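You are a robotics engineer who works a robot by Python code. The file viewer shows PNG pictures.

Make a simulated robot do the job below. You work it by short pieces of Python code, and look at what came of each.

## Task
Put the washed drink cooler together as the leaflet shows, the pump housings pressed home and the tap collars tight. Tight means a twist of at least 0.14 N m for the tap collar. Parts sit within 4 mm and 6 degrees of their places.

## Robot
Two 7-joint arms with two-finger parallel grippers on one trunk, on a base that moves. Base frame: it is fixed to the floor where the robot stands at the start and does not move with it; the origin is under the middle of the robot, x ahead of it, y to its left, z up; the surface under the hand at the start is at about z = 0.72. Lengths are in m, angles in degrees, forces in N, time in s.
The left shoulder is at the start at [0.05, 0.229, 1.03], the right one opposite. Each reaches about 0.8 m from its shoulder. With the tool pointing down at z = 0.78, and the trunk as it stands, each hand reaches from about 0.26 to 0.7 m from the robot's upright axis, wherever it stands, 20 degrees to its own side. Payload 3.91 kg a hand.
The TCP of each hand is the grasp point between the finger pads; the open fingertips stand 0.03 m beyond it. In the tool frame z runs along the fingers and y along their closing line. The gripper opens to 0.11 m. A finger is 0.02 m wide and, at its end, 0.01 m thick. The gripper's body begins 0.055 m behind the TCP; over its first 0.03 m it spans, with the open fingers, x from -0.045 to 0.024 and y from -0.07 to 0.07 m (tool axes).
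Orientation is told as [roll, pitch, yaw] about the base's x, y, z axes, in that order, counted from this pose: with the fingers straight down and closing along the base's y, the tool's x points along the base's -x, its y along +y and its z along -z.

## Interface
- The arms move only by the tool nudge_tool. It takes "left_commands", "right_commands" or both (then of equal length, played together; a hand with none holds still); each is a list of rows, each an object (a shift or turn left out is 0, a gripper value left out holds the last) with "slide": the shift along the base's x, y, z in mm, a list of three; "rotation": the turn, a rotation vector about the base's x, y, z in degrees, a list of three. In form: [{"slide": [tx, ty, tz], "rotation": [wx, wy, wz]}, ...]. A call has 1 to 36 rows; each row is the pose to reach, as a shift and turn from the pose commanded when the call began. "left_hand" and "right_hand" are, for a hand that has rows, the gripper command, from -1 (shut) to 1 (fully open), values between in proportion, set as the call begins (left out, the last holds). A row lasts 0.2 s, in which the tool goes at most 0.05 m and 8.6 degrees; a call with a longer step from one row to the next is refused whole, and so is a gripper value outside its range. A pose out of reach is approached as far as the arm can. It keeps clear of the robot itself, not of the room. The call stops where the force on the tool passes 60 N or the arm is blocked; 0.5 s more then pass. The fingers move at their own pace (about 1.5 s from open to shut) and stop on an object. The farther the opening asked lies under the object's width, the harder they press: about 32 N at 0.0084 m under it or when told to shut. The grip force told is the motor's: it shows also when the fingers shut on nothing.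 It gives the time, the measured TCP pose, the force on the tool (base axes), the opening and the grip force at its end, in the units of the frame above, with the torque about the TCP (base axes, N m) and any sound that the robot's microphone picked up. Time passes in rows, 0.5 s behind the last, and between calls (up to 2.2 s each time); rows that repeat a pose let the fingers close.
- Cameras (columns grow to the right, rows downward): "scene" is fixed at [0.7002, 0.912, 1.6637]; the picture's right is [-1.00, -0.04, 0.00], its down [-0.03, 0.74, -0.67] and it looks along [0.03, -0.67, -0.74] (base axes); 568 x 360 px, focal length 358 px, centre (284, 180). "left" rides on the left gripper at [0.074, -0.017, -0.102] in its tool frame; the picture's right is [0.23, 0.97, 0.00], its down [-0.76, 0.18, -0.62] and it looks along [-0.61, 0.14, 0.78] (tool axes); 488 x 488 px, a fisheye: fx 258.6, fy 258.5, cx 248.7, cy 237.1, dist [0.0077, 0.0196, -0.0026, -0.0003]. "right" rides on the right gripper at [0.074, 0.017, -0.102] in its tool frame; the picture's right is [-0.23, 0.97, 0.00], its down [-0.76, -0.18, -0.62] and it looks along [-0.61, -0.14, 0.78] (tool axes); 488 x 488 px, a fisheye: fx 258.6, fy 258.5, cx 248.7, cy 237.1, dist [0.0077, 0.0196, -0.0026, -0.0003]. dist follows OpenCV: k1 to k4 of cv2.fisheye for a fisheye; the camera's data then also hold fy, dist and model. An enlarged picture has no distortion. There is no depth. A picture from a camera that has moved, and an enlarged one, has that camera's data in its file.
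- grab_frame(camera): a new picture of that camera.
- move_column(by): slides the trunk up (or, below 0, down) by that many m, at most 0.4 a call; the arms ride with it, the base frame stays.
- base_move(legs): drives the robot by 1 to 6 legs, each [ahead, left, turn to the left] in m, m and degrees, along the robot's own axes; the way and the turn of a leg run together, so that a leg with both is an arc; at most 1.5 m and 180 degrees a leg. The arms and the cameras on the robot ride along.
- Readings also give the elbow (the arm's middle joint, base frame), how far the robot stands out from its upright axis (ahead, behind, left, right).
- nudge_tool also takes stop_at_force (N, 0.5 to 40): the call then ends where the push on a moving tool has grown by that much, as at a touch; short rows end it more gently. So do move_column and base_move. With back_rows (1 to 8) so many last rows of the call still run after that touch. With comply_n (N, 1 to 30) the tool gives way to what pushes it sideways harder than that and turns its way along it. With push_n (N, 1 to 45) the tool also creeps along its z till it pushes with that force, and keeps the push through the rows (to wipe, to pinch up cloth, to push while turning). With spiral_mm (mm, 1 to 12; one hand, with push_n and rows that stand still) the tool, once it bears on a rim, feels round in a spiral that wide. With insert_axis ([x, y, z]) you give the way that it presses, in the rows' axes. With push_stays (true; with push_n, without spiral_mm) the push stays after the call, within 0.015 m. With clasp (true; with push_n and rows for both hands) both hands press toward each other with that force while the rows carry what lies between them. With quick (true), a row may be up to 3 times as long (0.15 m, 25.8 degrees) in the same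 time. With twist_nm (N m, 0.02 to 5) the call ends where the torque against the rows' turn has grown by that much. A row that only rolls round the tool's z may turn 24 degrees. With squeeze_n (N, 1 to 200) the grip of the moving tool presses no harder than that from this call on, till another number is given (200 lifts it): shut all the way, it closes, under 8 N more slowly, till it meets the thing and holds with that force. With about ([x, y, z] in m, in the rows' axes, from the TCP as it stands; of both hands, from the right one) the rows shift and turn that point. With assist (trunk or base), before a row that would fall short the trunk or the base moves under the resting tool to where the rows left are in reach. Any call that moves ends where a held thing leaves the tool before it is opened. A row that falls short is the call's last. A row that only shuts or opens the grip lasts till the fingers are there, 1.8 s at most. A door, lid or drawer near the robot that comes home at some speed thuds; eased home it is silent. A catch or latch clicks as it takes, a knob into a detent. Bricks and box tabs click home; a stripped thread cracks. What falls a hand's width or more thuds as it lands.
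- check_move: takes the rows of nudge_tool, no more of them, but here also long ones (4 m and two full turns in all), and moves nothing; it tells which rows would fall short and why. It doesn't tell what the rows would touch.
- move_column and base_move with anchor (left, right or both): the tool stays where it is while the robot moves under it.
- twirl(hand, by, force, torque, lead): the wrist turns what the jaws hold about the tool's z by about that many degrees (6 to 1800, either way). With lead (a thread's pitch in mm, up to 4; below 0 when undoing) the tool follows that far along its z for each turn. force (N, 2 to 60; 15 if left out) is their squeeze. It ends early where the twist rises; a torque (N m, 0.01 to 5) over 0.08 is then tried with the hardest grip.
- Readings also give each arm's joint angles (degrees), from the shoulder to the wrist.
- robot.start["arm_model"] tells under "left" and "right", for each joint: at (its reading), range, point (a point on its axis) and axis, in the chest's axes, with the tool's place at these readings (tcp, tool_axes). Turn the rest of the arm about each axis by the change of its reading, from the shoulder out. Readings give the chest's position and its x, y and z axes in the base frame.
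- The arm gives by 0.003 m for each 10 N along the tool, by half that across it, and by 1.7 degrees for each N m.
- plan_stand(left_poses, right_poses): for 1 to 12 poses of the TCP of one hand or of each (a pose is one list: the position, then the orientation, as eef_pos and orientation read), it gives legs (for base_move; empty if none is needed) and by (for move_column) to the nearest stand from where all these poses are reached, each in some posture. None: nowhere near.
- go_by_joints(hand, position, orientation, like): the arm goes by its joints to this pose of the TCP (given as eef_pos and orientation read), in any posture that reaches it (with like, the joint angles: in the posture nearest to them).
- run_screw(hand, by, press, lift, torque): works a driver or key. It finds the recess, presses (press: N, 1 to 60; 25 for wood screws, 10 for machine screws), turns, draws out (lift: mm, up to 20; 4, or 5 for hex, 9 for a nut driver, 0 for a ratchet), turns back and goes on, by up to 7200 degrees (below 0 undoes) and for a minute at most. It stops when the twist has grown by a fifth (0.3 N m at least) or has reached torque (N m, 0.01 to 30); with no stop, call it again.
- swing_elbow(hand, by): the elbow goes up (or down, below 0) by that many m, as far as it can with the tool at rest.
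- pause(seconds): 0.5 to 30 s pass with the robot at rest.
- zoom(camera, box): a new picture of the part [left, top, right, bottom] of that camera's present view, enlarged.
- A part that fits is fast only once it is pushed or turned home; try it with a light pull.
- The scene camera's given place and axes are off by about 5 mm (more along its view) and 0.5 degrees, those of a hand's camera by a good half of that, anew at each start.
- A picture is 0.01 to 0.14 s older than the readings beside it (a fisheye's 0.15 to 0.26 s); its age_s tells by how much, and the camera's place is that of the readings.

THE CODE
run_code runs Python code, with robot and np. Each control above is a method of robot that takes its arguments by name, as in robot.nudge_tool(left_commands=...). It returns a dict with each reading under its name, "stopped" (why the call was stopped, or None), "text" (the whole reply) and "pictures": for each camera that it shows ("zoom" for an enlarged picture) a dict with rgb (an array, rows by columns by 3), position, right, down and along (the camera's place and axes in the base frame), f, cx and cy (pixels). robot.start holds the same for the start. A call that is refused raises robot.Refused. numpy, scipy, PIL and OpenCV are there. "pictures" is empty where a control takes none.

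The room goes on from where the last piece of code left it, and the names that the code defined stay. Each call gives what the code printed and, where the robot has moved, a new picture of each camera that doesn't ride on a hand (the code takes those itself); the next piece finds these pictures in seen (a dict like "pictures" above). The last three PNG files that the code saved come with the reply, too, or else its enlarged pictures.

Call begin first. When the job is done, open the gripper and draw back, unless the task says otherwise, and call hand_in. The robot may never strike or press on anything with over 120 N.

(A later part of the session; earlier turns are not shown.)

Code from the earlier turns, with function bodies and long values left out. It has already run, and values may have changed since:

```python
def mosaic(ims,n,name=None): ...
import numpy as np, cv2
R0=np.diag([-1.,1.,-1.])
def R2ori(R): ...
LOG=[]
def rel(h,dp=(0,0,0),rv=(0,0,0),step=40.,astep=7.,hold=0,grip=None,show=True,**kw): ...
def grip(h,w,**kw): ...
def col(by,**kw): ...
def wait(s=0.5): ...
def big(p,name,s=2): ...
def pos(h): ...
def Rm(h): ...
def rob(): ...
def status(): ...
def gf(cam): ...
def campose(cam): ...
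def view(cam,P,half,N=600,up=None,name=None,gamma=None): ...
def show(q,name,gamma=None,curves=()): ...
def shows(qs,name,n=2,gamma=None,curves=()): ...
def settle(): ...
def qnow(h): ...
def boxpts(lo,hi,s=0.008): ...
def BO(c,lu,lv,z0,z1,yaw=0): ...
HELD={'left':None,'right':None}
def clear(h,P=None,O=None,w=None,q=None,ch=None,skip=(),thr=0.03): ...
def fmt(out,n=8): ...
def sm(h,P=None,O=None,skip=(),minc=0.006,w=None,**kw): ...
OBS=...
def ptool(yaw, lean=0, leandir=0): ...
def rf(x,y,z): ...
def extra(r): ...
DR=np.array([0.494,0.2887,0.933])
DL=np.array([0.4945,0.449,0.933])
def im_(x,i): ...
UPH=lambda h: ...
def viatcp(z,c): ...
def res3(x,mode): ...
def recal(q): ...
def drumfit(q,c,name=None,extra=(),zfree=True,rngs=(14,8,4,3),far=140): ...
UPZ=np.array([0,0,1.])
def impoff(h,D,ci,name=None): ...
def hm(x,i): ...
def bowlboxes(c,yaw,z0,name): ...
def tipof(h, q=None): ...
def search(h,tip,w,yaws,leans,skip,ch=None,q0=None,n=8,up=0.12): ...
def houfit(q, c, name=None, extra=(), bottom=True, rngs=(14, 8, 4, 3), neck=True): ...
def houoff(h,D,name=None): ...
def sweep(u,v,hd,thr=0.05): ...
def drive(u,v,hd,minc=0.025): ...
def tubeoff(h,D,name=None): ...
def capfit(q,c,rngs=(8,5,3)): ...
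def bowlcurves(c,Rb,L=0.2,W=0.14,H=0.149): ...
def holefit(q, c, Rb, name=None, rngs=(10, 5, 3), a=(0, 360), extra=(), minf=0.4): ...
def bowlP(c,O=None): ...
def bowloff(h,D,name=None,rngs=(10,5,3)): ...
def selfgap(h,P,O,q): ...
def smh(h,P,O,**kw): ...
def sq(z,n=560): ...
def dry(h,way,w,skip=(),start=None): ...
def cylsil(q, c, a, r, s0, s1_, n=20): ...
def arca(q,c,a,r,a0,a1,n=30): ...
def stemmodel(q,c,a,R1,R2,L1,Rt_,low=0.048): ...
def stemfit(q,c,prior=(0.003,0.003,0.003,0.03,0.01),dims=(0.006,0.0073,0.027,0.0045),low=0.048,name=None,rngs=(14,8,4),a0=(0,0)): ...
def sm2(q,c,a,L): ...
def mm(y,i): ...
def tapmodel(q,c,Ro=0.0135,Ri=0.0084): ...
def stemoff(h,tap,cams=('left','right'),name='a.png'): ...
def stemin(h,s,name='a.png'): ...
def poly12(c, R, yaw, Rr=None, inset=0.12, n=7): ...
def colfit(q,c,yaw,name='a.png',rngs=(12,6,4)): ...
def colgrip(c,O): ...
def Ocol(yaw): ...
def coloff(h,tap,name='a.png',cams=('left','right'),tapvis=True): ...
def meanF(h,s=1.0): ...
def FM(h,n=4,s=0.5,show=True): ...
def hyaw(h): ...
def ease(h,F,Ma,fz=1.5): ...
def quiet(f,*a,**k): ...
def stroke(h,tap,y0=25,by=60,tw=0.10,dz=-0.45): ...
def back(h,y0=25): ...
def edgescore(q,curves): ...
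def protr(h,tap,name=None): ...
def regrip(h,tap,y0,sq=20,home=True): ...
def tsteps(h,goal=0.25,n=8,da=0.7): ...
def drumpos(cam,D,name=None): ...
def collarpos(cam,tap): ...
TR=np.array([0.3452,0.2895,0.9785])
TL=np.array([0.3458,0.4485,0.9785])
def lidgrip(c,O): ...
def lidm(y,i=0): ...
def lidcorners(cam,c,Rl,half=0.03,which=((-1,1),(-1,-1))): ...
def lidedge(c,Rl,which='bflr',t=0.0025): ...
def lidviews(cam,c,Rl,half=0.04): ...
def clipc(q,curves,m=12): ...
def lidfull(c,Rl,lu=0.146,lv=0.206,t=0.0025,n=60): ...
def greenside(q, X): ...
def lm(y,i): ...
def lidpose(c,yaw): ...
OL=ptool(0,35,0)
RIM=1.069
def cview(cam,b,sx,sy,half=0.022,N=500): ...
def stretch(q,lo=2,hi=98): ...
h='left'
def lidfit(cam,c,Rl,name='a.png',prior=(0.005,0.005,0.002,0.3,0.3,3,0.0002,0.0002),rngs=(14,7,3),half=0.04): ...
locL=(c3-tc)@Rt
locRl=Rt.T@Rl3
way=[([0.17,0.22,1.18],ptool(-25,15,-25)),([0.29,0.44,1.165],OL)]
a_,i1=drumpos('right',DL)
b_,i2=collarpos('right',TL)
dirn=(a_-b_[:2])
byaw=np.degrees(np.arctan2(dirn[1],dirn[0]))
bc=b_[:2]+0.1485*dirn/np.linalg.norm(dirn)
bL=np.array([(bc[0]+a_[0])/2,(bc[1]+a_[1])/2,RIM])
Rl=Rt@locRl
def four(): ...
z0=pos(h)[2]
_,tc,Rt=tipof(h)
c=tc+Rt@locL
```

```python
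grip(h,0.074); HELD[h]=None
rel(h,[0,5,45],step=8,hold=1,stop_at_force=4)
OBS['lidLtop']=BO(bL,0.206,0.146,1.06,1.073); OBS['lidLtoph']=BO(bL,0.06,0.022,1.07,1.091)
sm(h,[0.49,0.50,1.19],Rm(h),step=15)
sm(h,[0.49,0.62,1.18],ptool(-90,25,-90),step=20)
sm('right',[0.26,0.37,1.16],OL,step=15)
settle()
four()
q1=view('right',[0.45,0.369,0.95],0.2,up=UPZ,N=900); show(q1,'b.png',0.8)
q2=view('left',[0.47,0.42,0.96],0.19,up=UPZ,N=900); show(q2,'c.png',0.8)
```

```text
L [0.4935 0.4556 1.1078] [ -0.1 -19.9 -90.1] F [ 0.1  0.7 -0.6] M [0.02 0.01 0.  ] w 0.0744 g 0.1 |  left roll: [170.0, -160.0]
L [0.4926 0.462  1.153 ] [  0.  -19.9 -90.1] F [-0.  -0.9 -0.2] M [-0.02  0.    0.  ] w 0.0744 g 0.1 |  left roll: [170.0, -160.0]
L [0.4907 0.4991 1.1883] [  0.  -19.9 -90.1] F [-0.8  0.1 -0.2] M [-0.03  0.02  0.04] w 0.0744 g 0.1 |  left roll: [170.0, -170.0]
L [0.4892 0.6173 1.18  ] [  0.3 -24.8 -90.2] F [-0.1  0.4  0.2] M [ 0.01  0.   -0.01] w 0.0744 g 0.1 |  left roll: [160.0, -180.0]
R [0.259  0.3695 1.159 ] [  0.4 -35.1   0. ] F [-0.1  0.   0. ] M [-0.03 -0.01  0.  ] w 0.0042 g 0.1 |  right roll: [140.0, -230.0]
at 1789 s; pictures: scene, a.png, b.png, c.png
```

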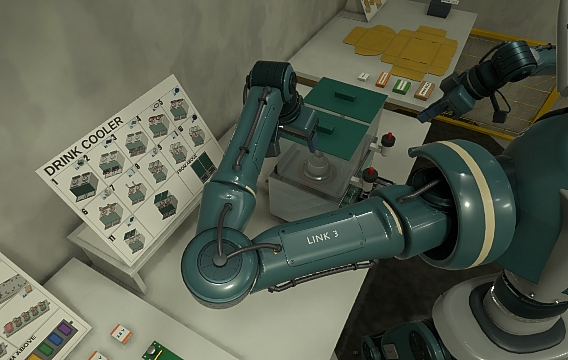

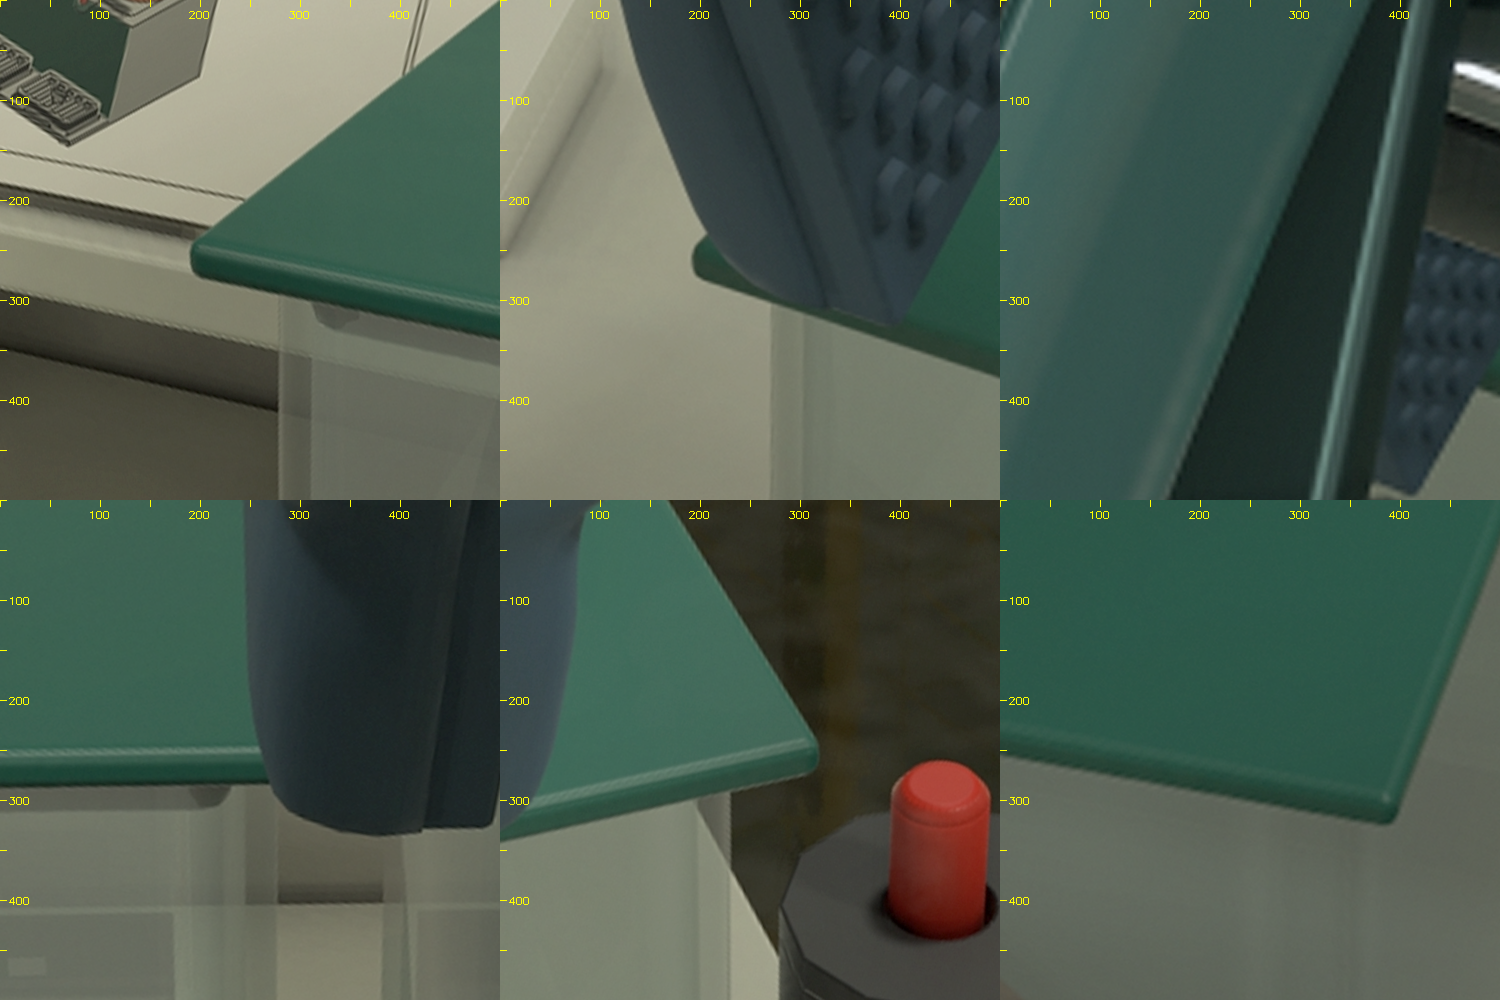

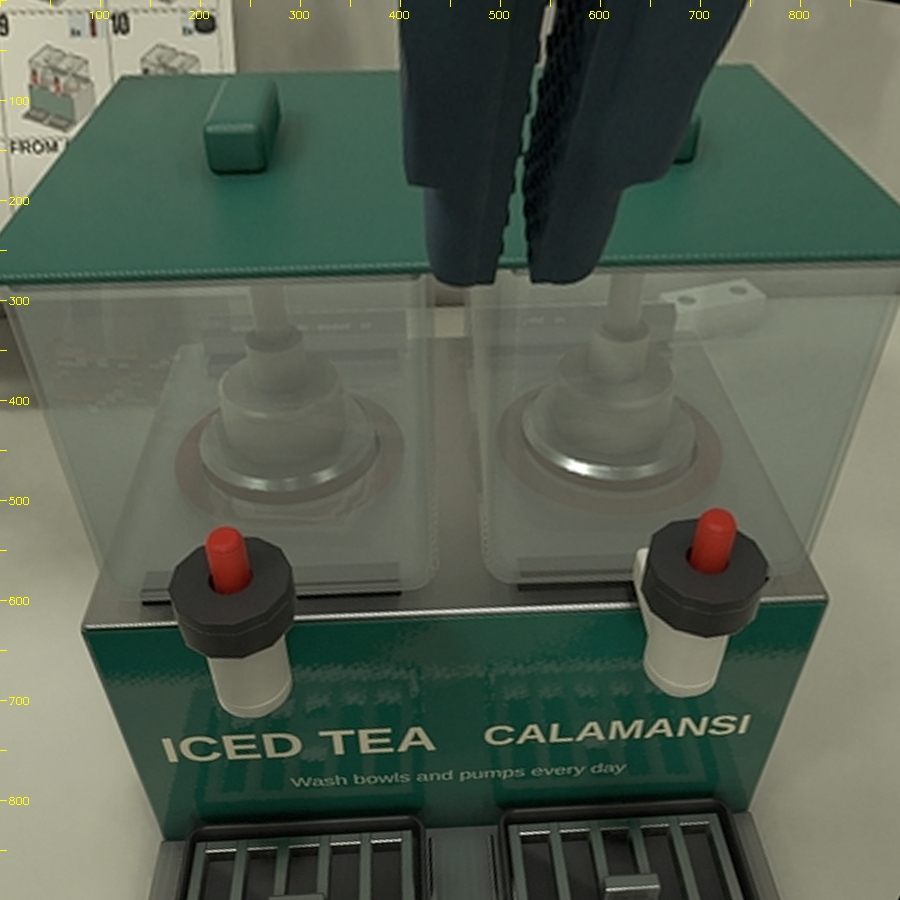

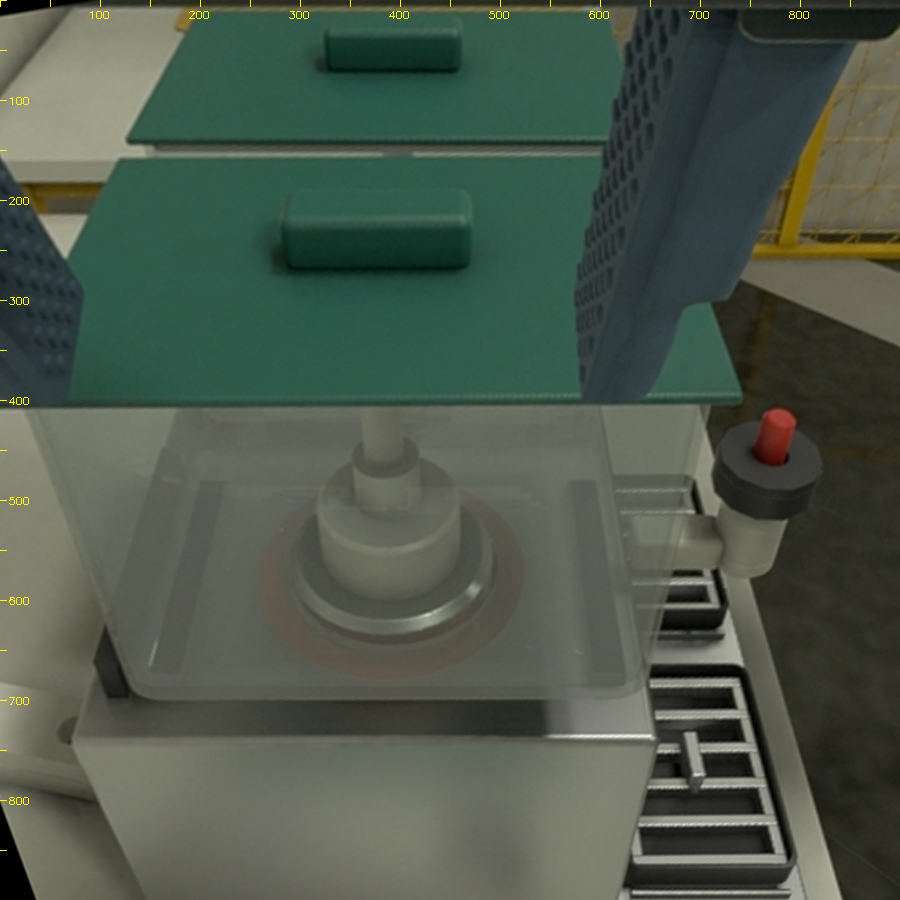

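```python
for D,tp,nm in ((DL,TL,'L'),(DR,TR,'R')):
    a_,i1=drumpos('right',D); b_,i2=collarpos('right',tp); print(nm,'tap-drum mm',np.round((b_[:2]-a_)*1000,1),'collar flats at',round(b_[2]%30,1))
qt=view('right',[0.33,0.369,0.76],0.15,up=UPZ,N=800); show(qt,'c.png',0.8)
sm('right',rf(0.38,-0.10,1.18),ptool(rob()[2]+10,10,rob()[2]+10),step=25)
drive(-0.02,0.64,0)
sm('right',rf(0.36,0.02,1.17),ptool(10,10,10),step=25)
grip('right',0.11,squeeze_n=200); grip('left',0.11,squeeze_n=200)
wait(3); status()
print(fmt(clear('left',q=qnow('left'),thr=0.25),4)); print(fmt(clear('right',q=qnow('right'),thr=0.25),4))
p=gf('scene'); big(p,'a.png',2)
q=view('scene',[0.46,0.37,0.9],0.26,up=UPZ,N=900); show(q,'b.png',0.8)
ev=[(r.get('t'),e) for r in LOG if 'text' in r for e in extra(r) if any(k in e.lower() for k in ('thud','crack','bump','fell','left the'))]; print(ev)
```

```text
L tap-drum mm [-150.    -0.6] collar flats at 24.7
R tap-drum mm [-149.6    2.1] collar flats at 6.9
R [0.1579 0.2814 1.18  ] [ -0.3  -9.8 -39.7] F [-0.6 -0.2  0.3] M [0.   0.02 0.03] w 0.0042 g 0.0 |  right roll: [100.0, -240.0]
robot [-0.0187  0.6406  0.4   ] None []
R [0.3413 0.6638 1.1711] [  0.1 -10.   10.1] F [-0.5  0.1  0. ] M [0.   0.04 0.  ] w 0.0042 g 0.1 |  right roll: [80.0, -260.0]
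R [0.3415 0.6638 1.1711] [  0.1 -10.   10.1] F [ 0.9  0.7 -0.1] M [ 0.03 -0.03 -0.03] w 0.1101 g 0.0 |  right roll: [80.0, -260.0]
L [0.3156 1.0107 1.1809] [  0.2 -24.9 -40.1] F [-0.   0.3  0.4] M [ 0.01 -0.    0.02] w 0.1101 g 0.0 |  left roll: [160.0, -180.0]
L [0.3156 1.0107 1.1808] [  0.2 -24.9 -40.1] F [-0.1 -0.3  0. ] M [ 0.03 -0.01  0.01] w 0.1101 g 0.1 |  
R [0.3415 0.6638 1.1711] [  0.1 -10.   10.1] F [-0.2  0.5  0.7] M [-0.01  0.04  0.  ] w 0.1101 g 0.0 |  
robot [-0.0187  0.6406  0.4   ] chest z 1.2611 travel [-0.48, 0.023] t 1801.5
left q [84.6, 101.1, -65.3, 126.8, 108.0, -80.5, -12.6] elbow [-0.0113  1.1768  1.2761]
right q [97.1, 12.9, -78.2, 110.4, 91.1, -99.6, 87.7] elbow [0.3384 0.3606 1.3045]
clear
fing-lidLtop 110, fing-bowlLf 114, fing-bowlLl 114, elbow-lidRtop 166
[]
at 1802 s; pictures: scene, c.png, a.png, b.png
```

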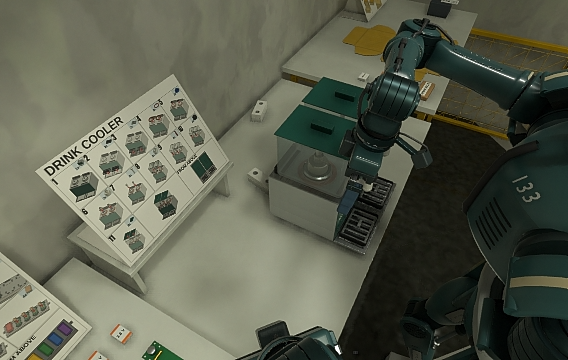

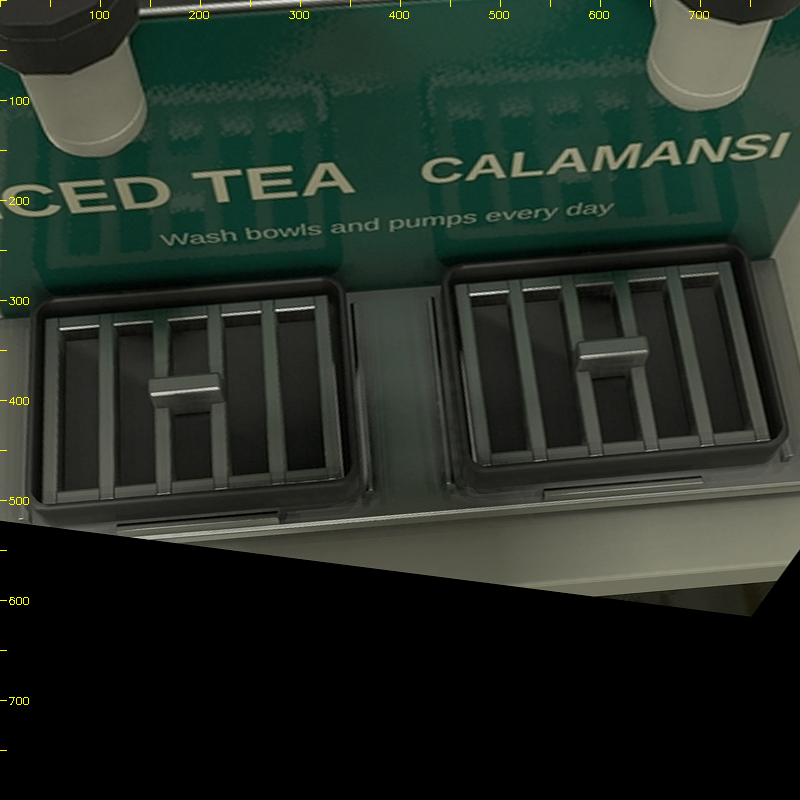

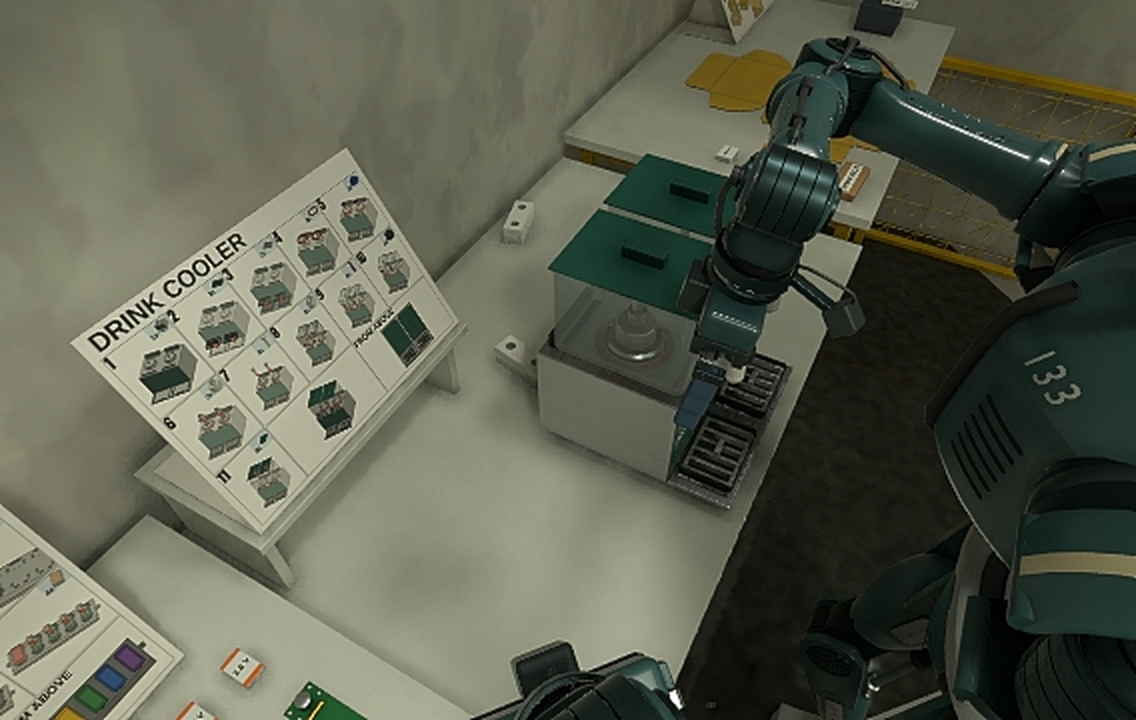

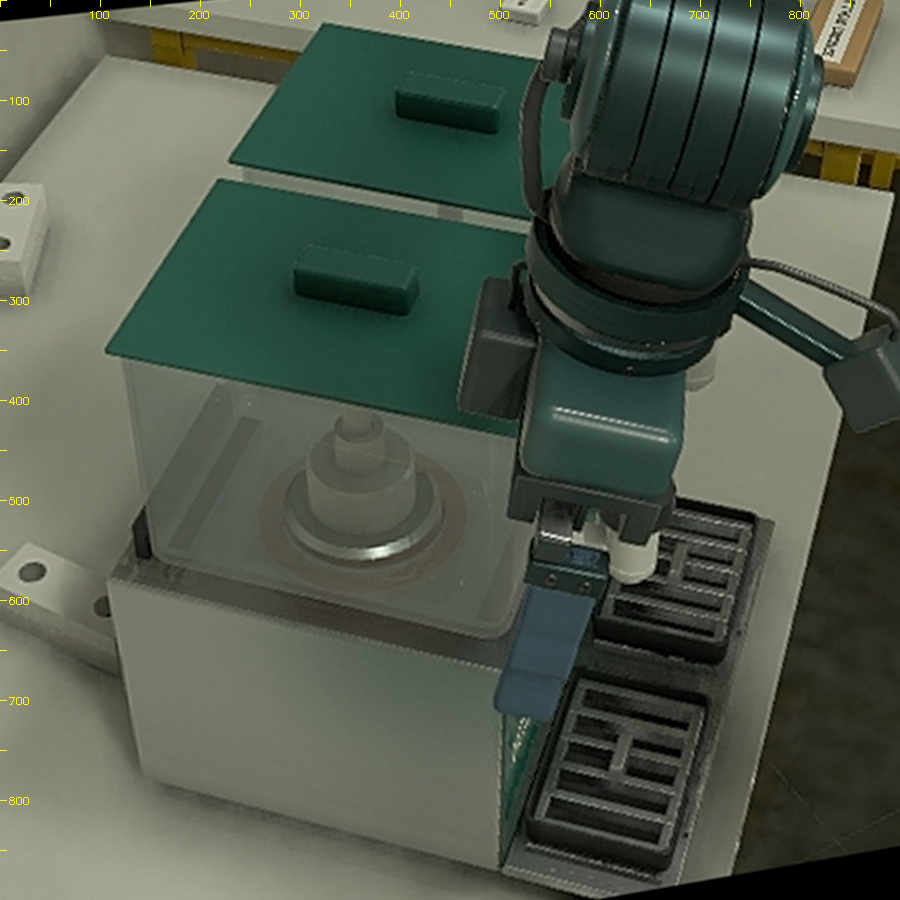

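```python
sm('right',[0.25,0.73,1.19],ptool(25,5,25),step=20)
wait(2); status(); print(fmt(clear('right',q=qnow('right'),thr=0.3),3))
q=view('scene',[0.45,0.37,0.9],0.25,up=UPZ,N=900); show(q,'b.png',0.8)
```

```text
R [0.2486 0.7277 1.1908] [-0.2 -5.  24.8] F [-0.8 -0.5 -0.2] M [ 0.03  0.03 -0.02] w 0.1101 g 0.0 |  right roll: [110.0, -260.0]
L [0.3156 1.0107 1.1809] [  0.2 -24.9 -40.1] F [1.  0.  0.3] M [-0.01  0.02  0.01] w 0.1101 g 0.1 |  
R [0.2484 0.728  1.1908] [-0.2 -5.  24.8] F [0.5 0.4 0.4] M [-0.03 -0.01  0.  ] w 0.1101 g 0.0 |  
robot [-0.0187  0.6406  0.4   ] chest z 1.2617 travel [-0.48, 0.023] t 1805.3
left q [84.5, 101.2, -65.5, 126.9, 107.9, -80.3, -12.7] elbow [-0.0132  1.1754  1.2729]
right q [102.9, -1.9, -76.9, 108.6, 101.4, -97.6, 88.0] elbow [0.3331 0.4447 1.3345]
elbow-lidLtop 198, elbow-bowlLf 202, fing-lidLtop 206
at 1805 s; pictures: scene, b.png
```

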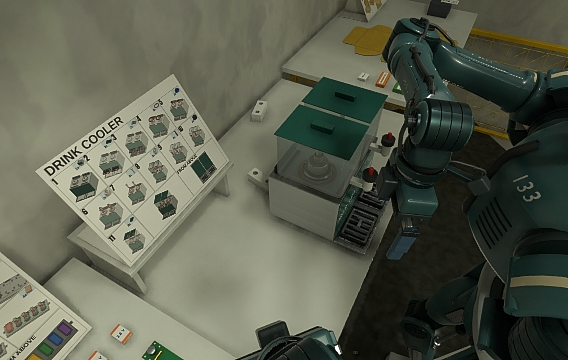

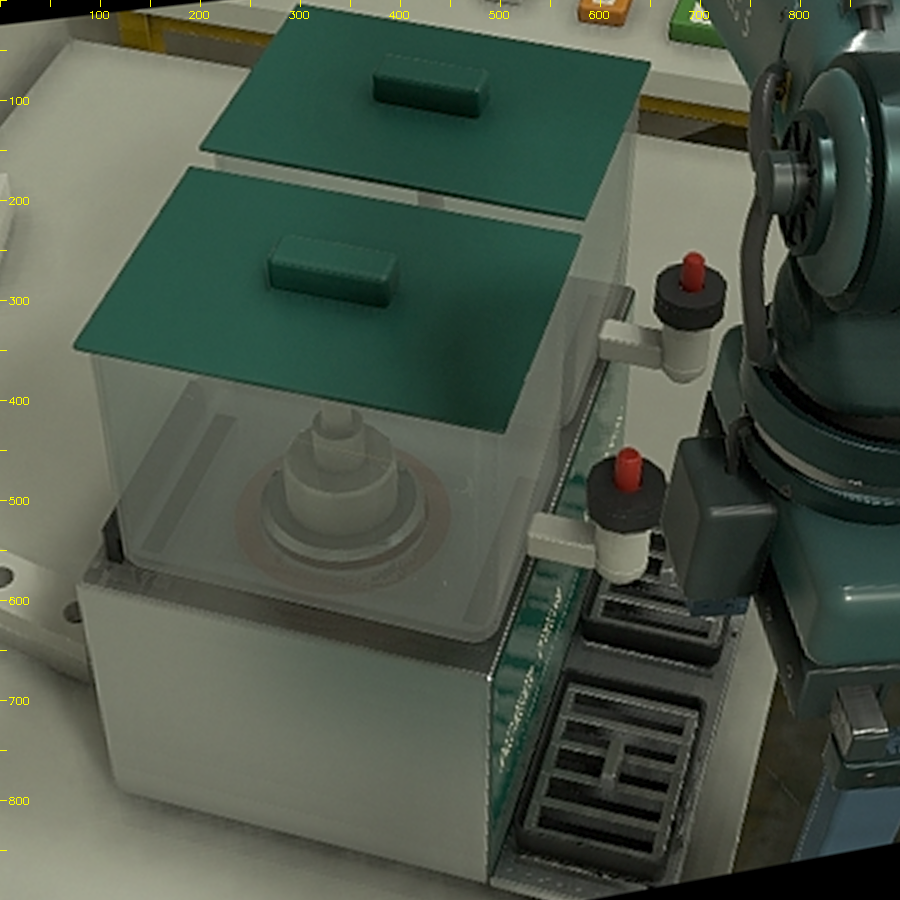

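Request:
hand_in()

```text
Handed in.
```

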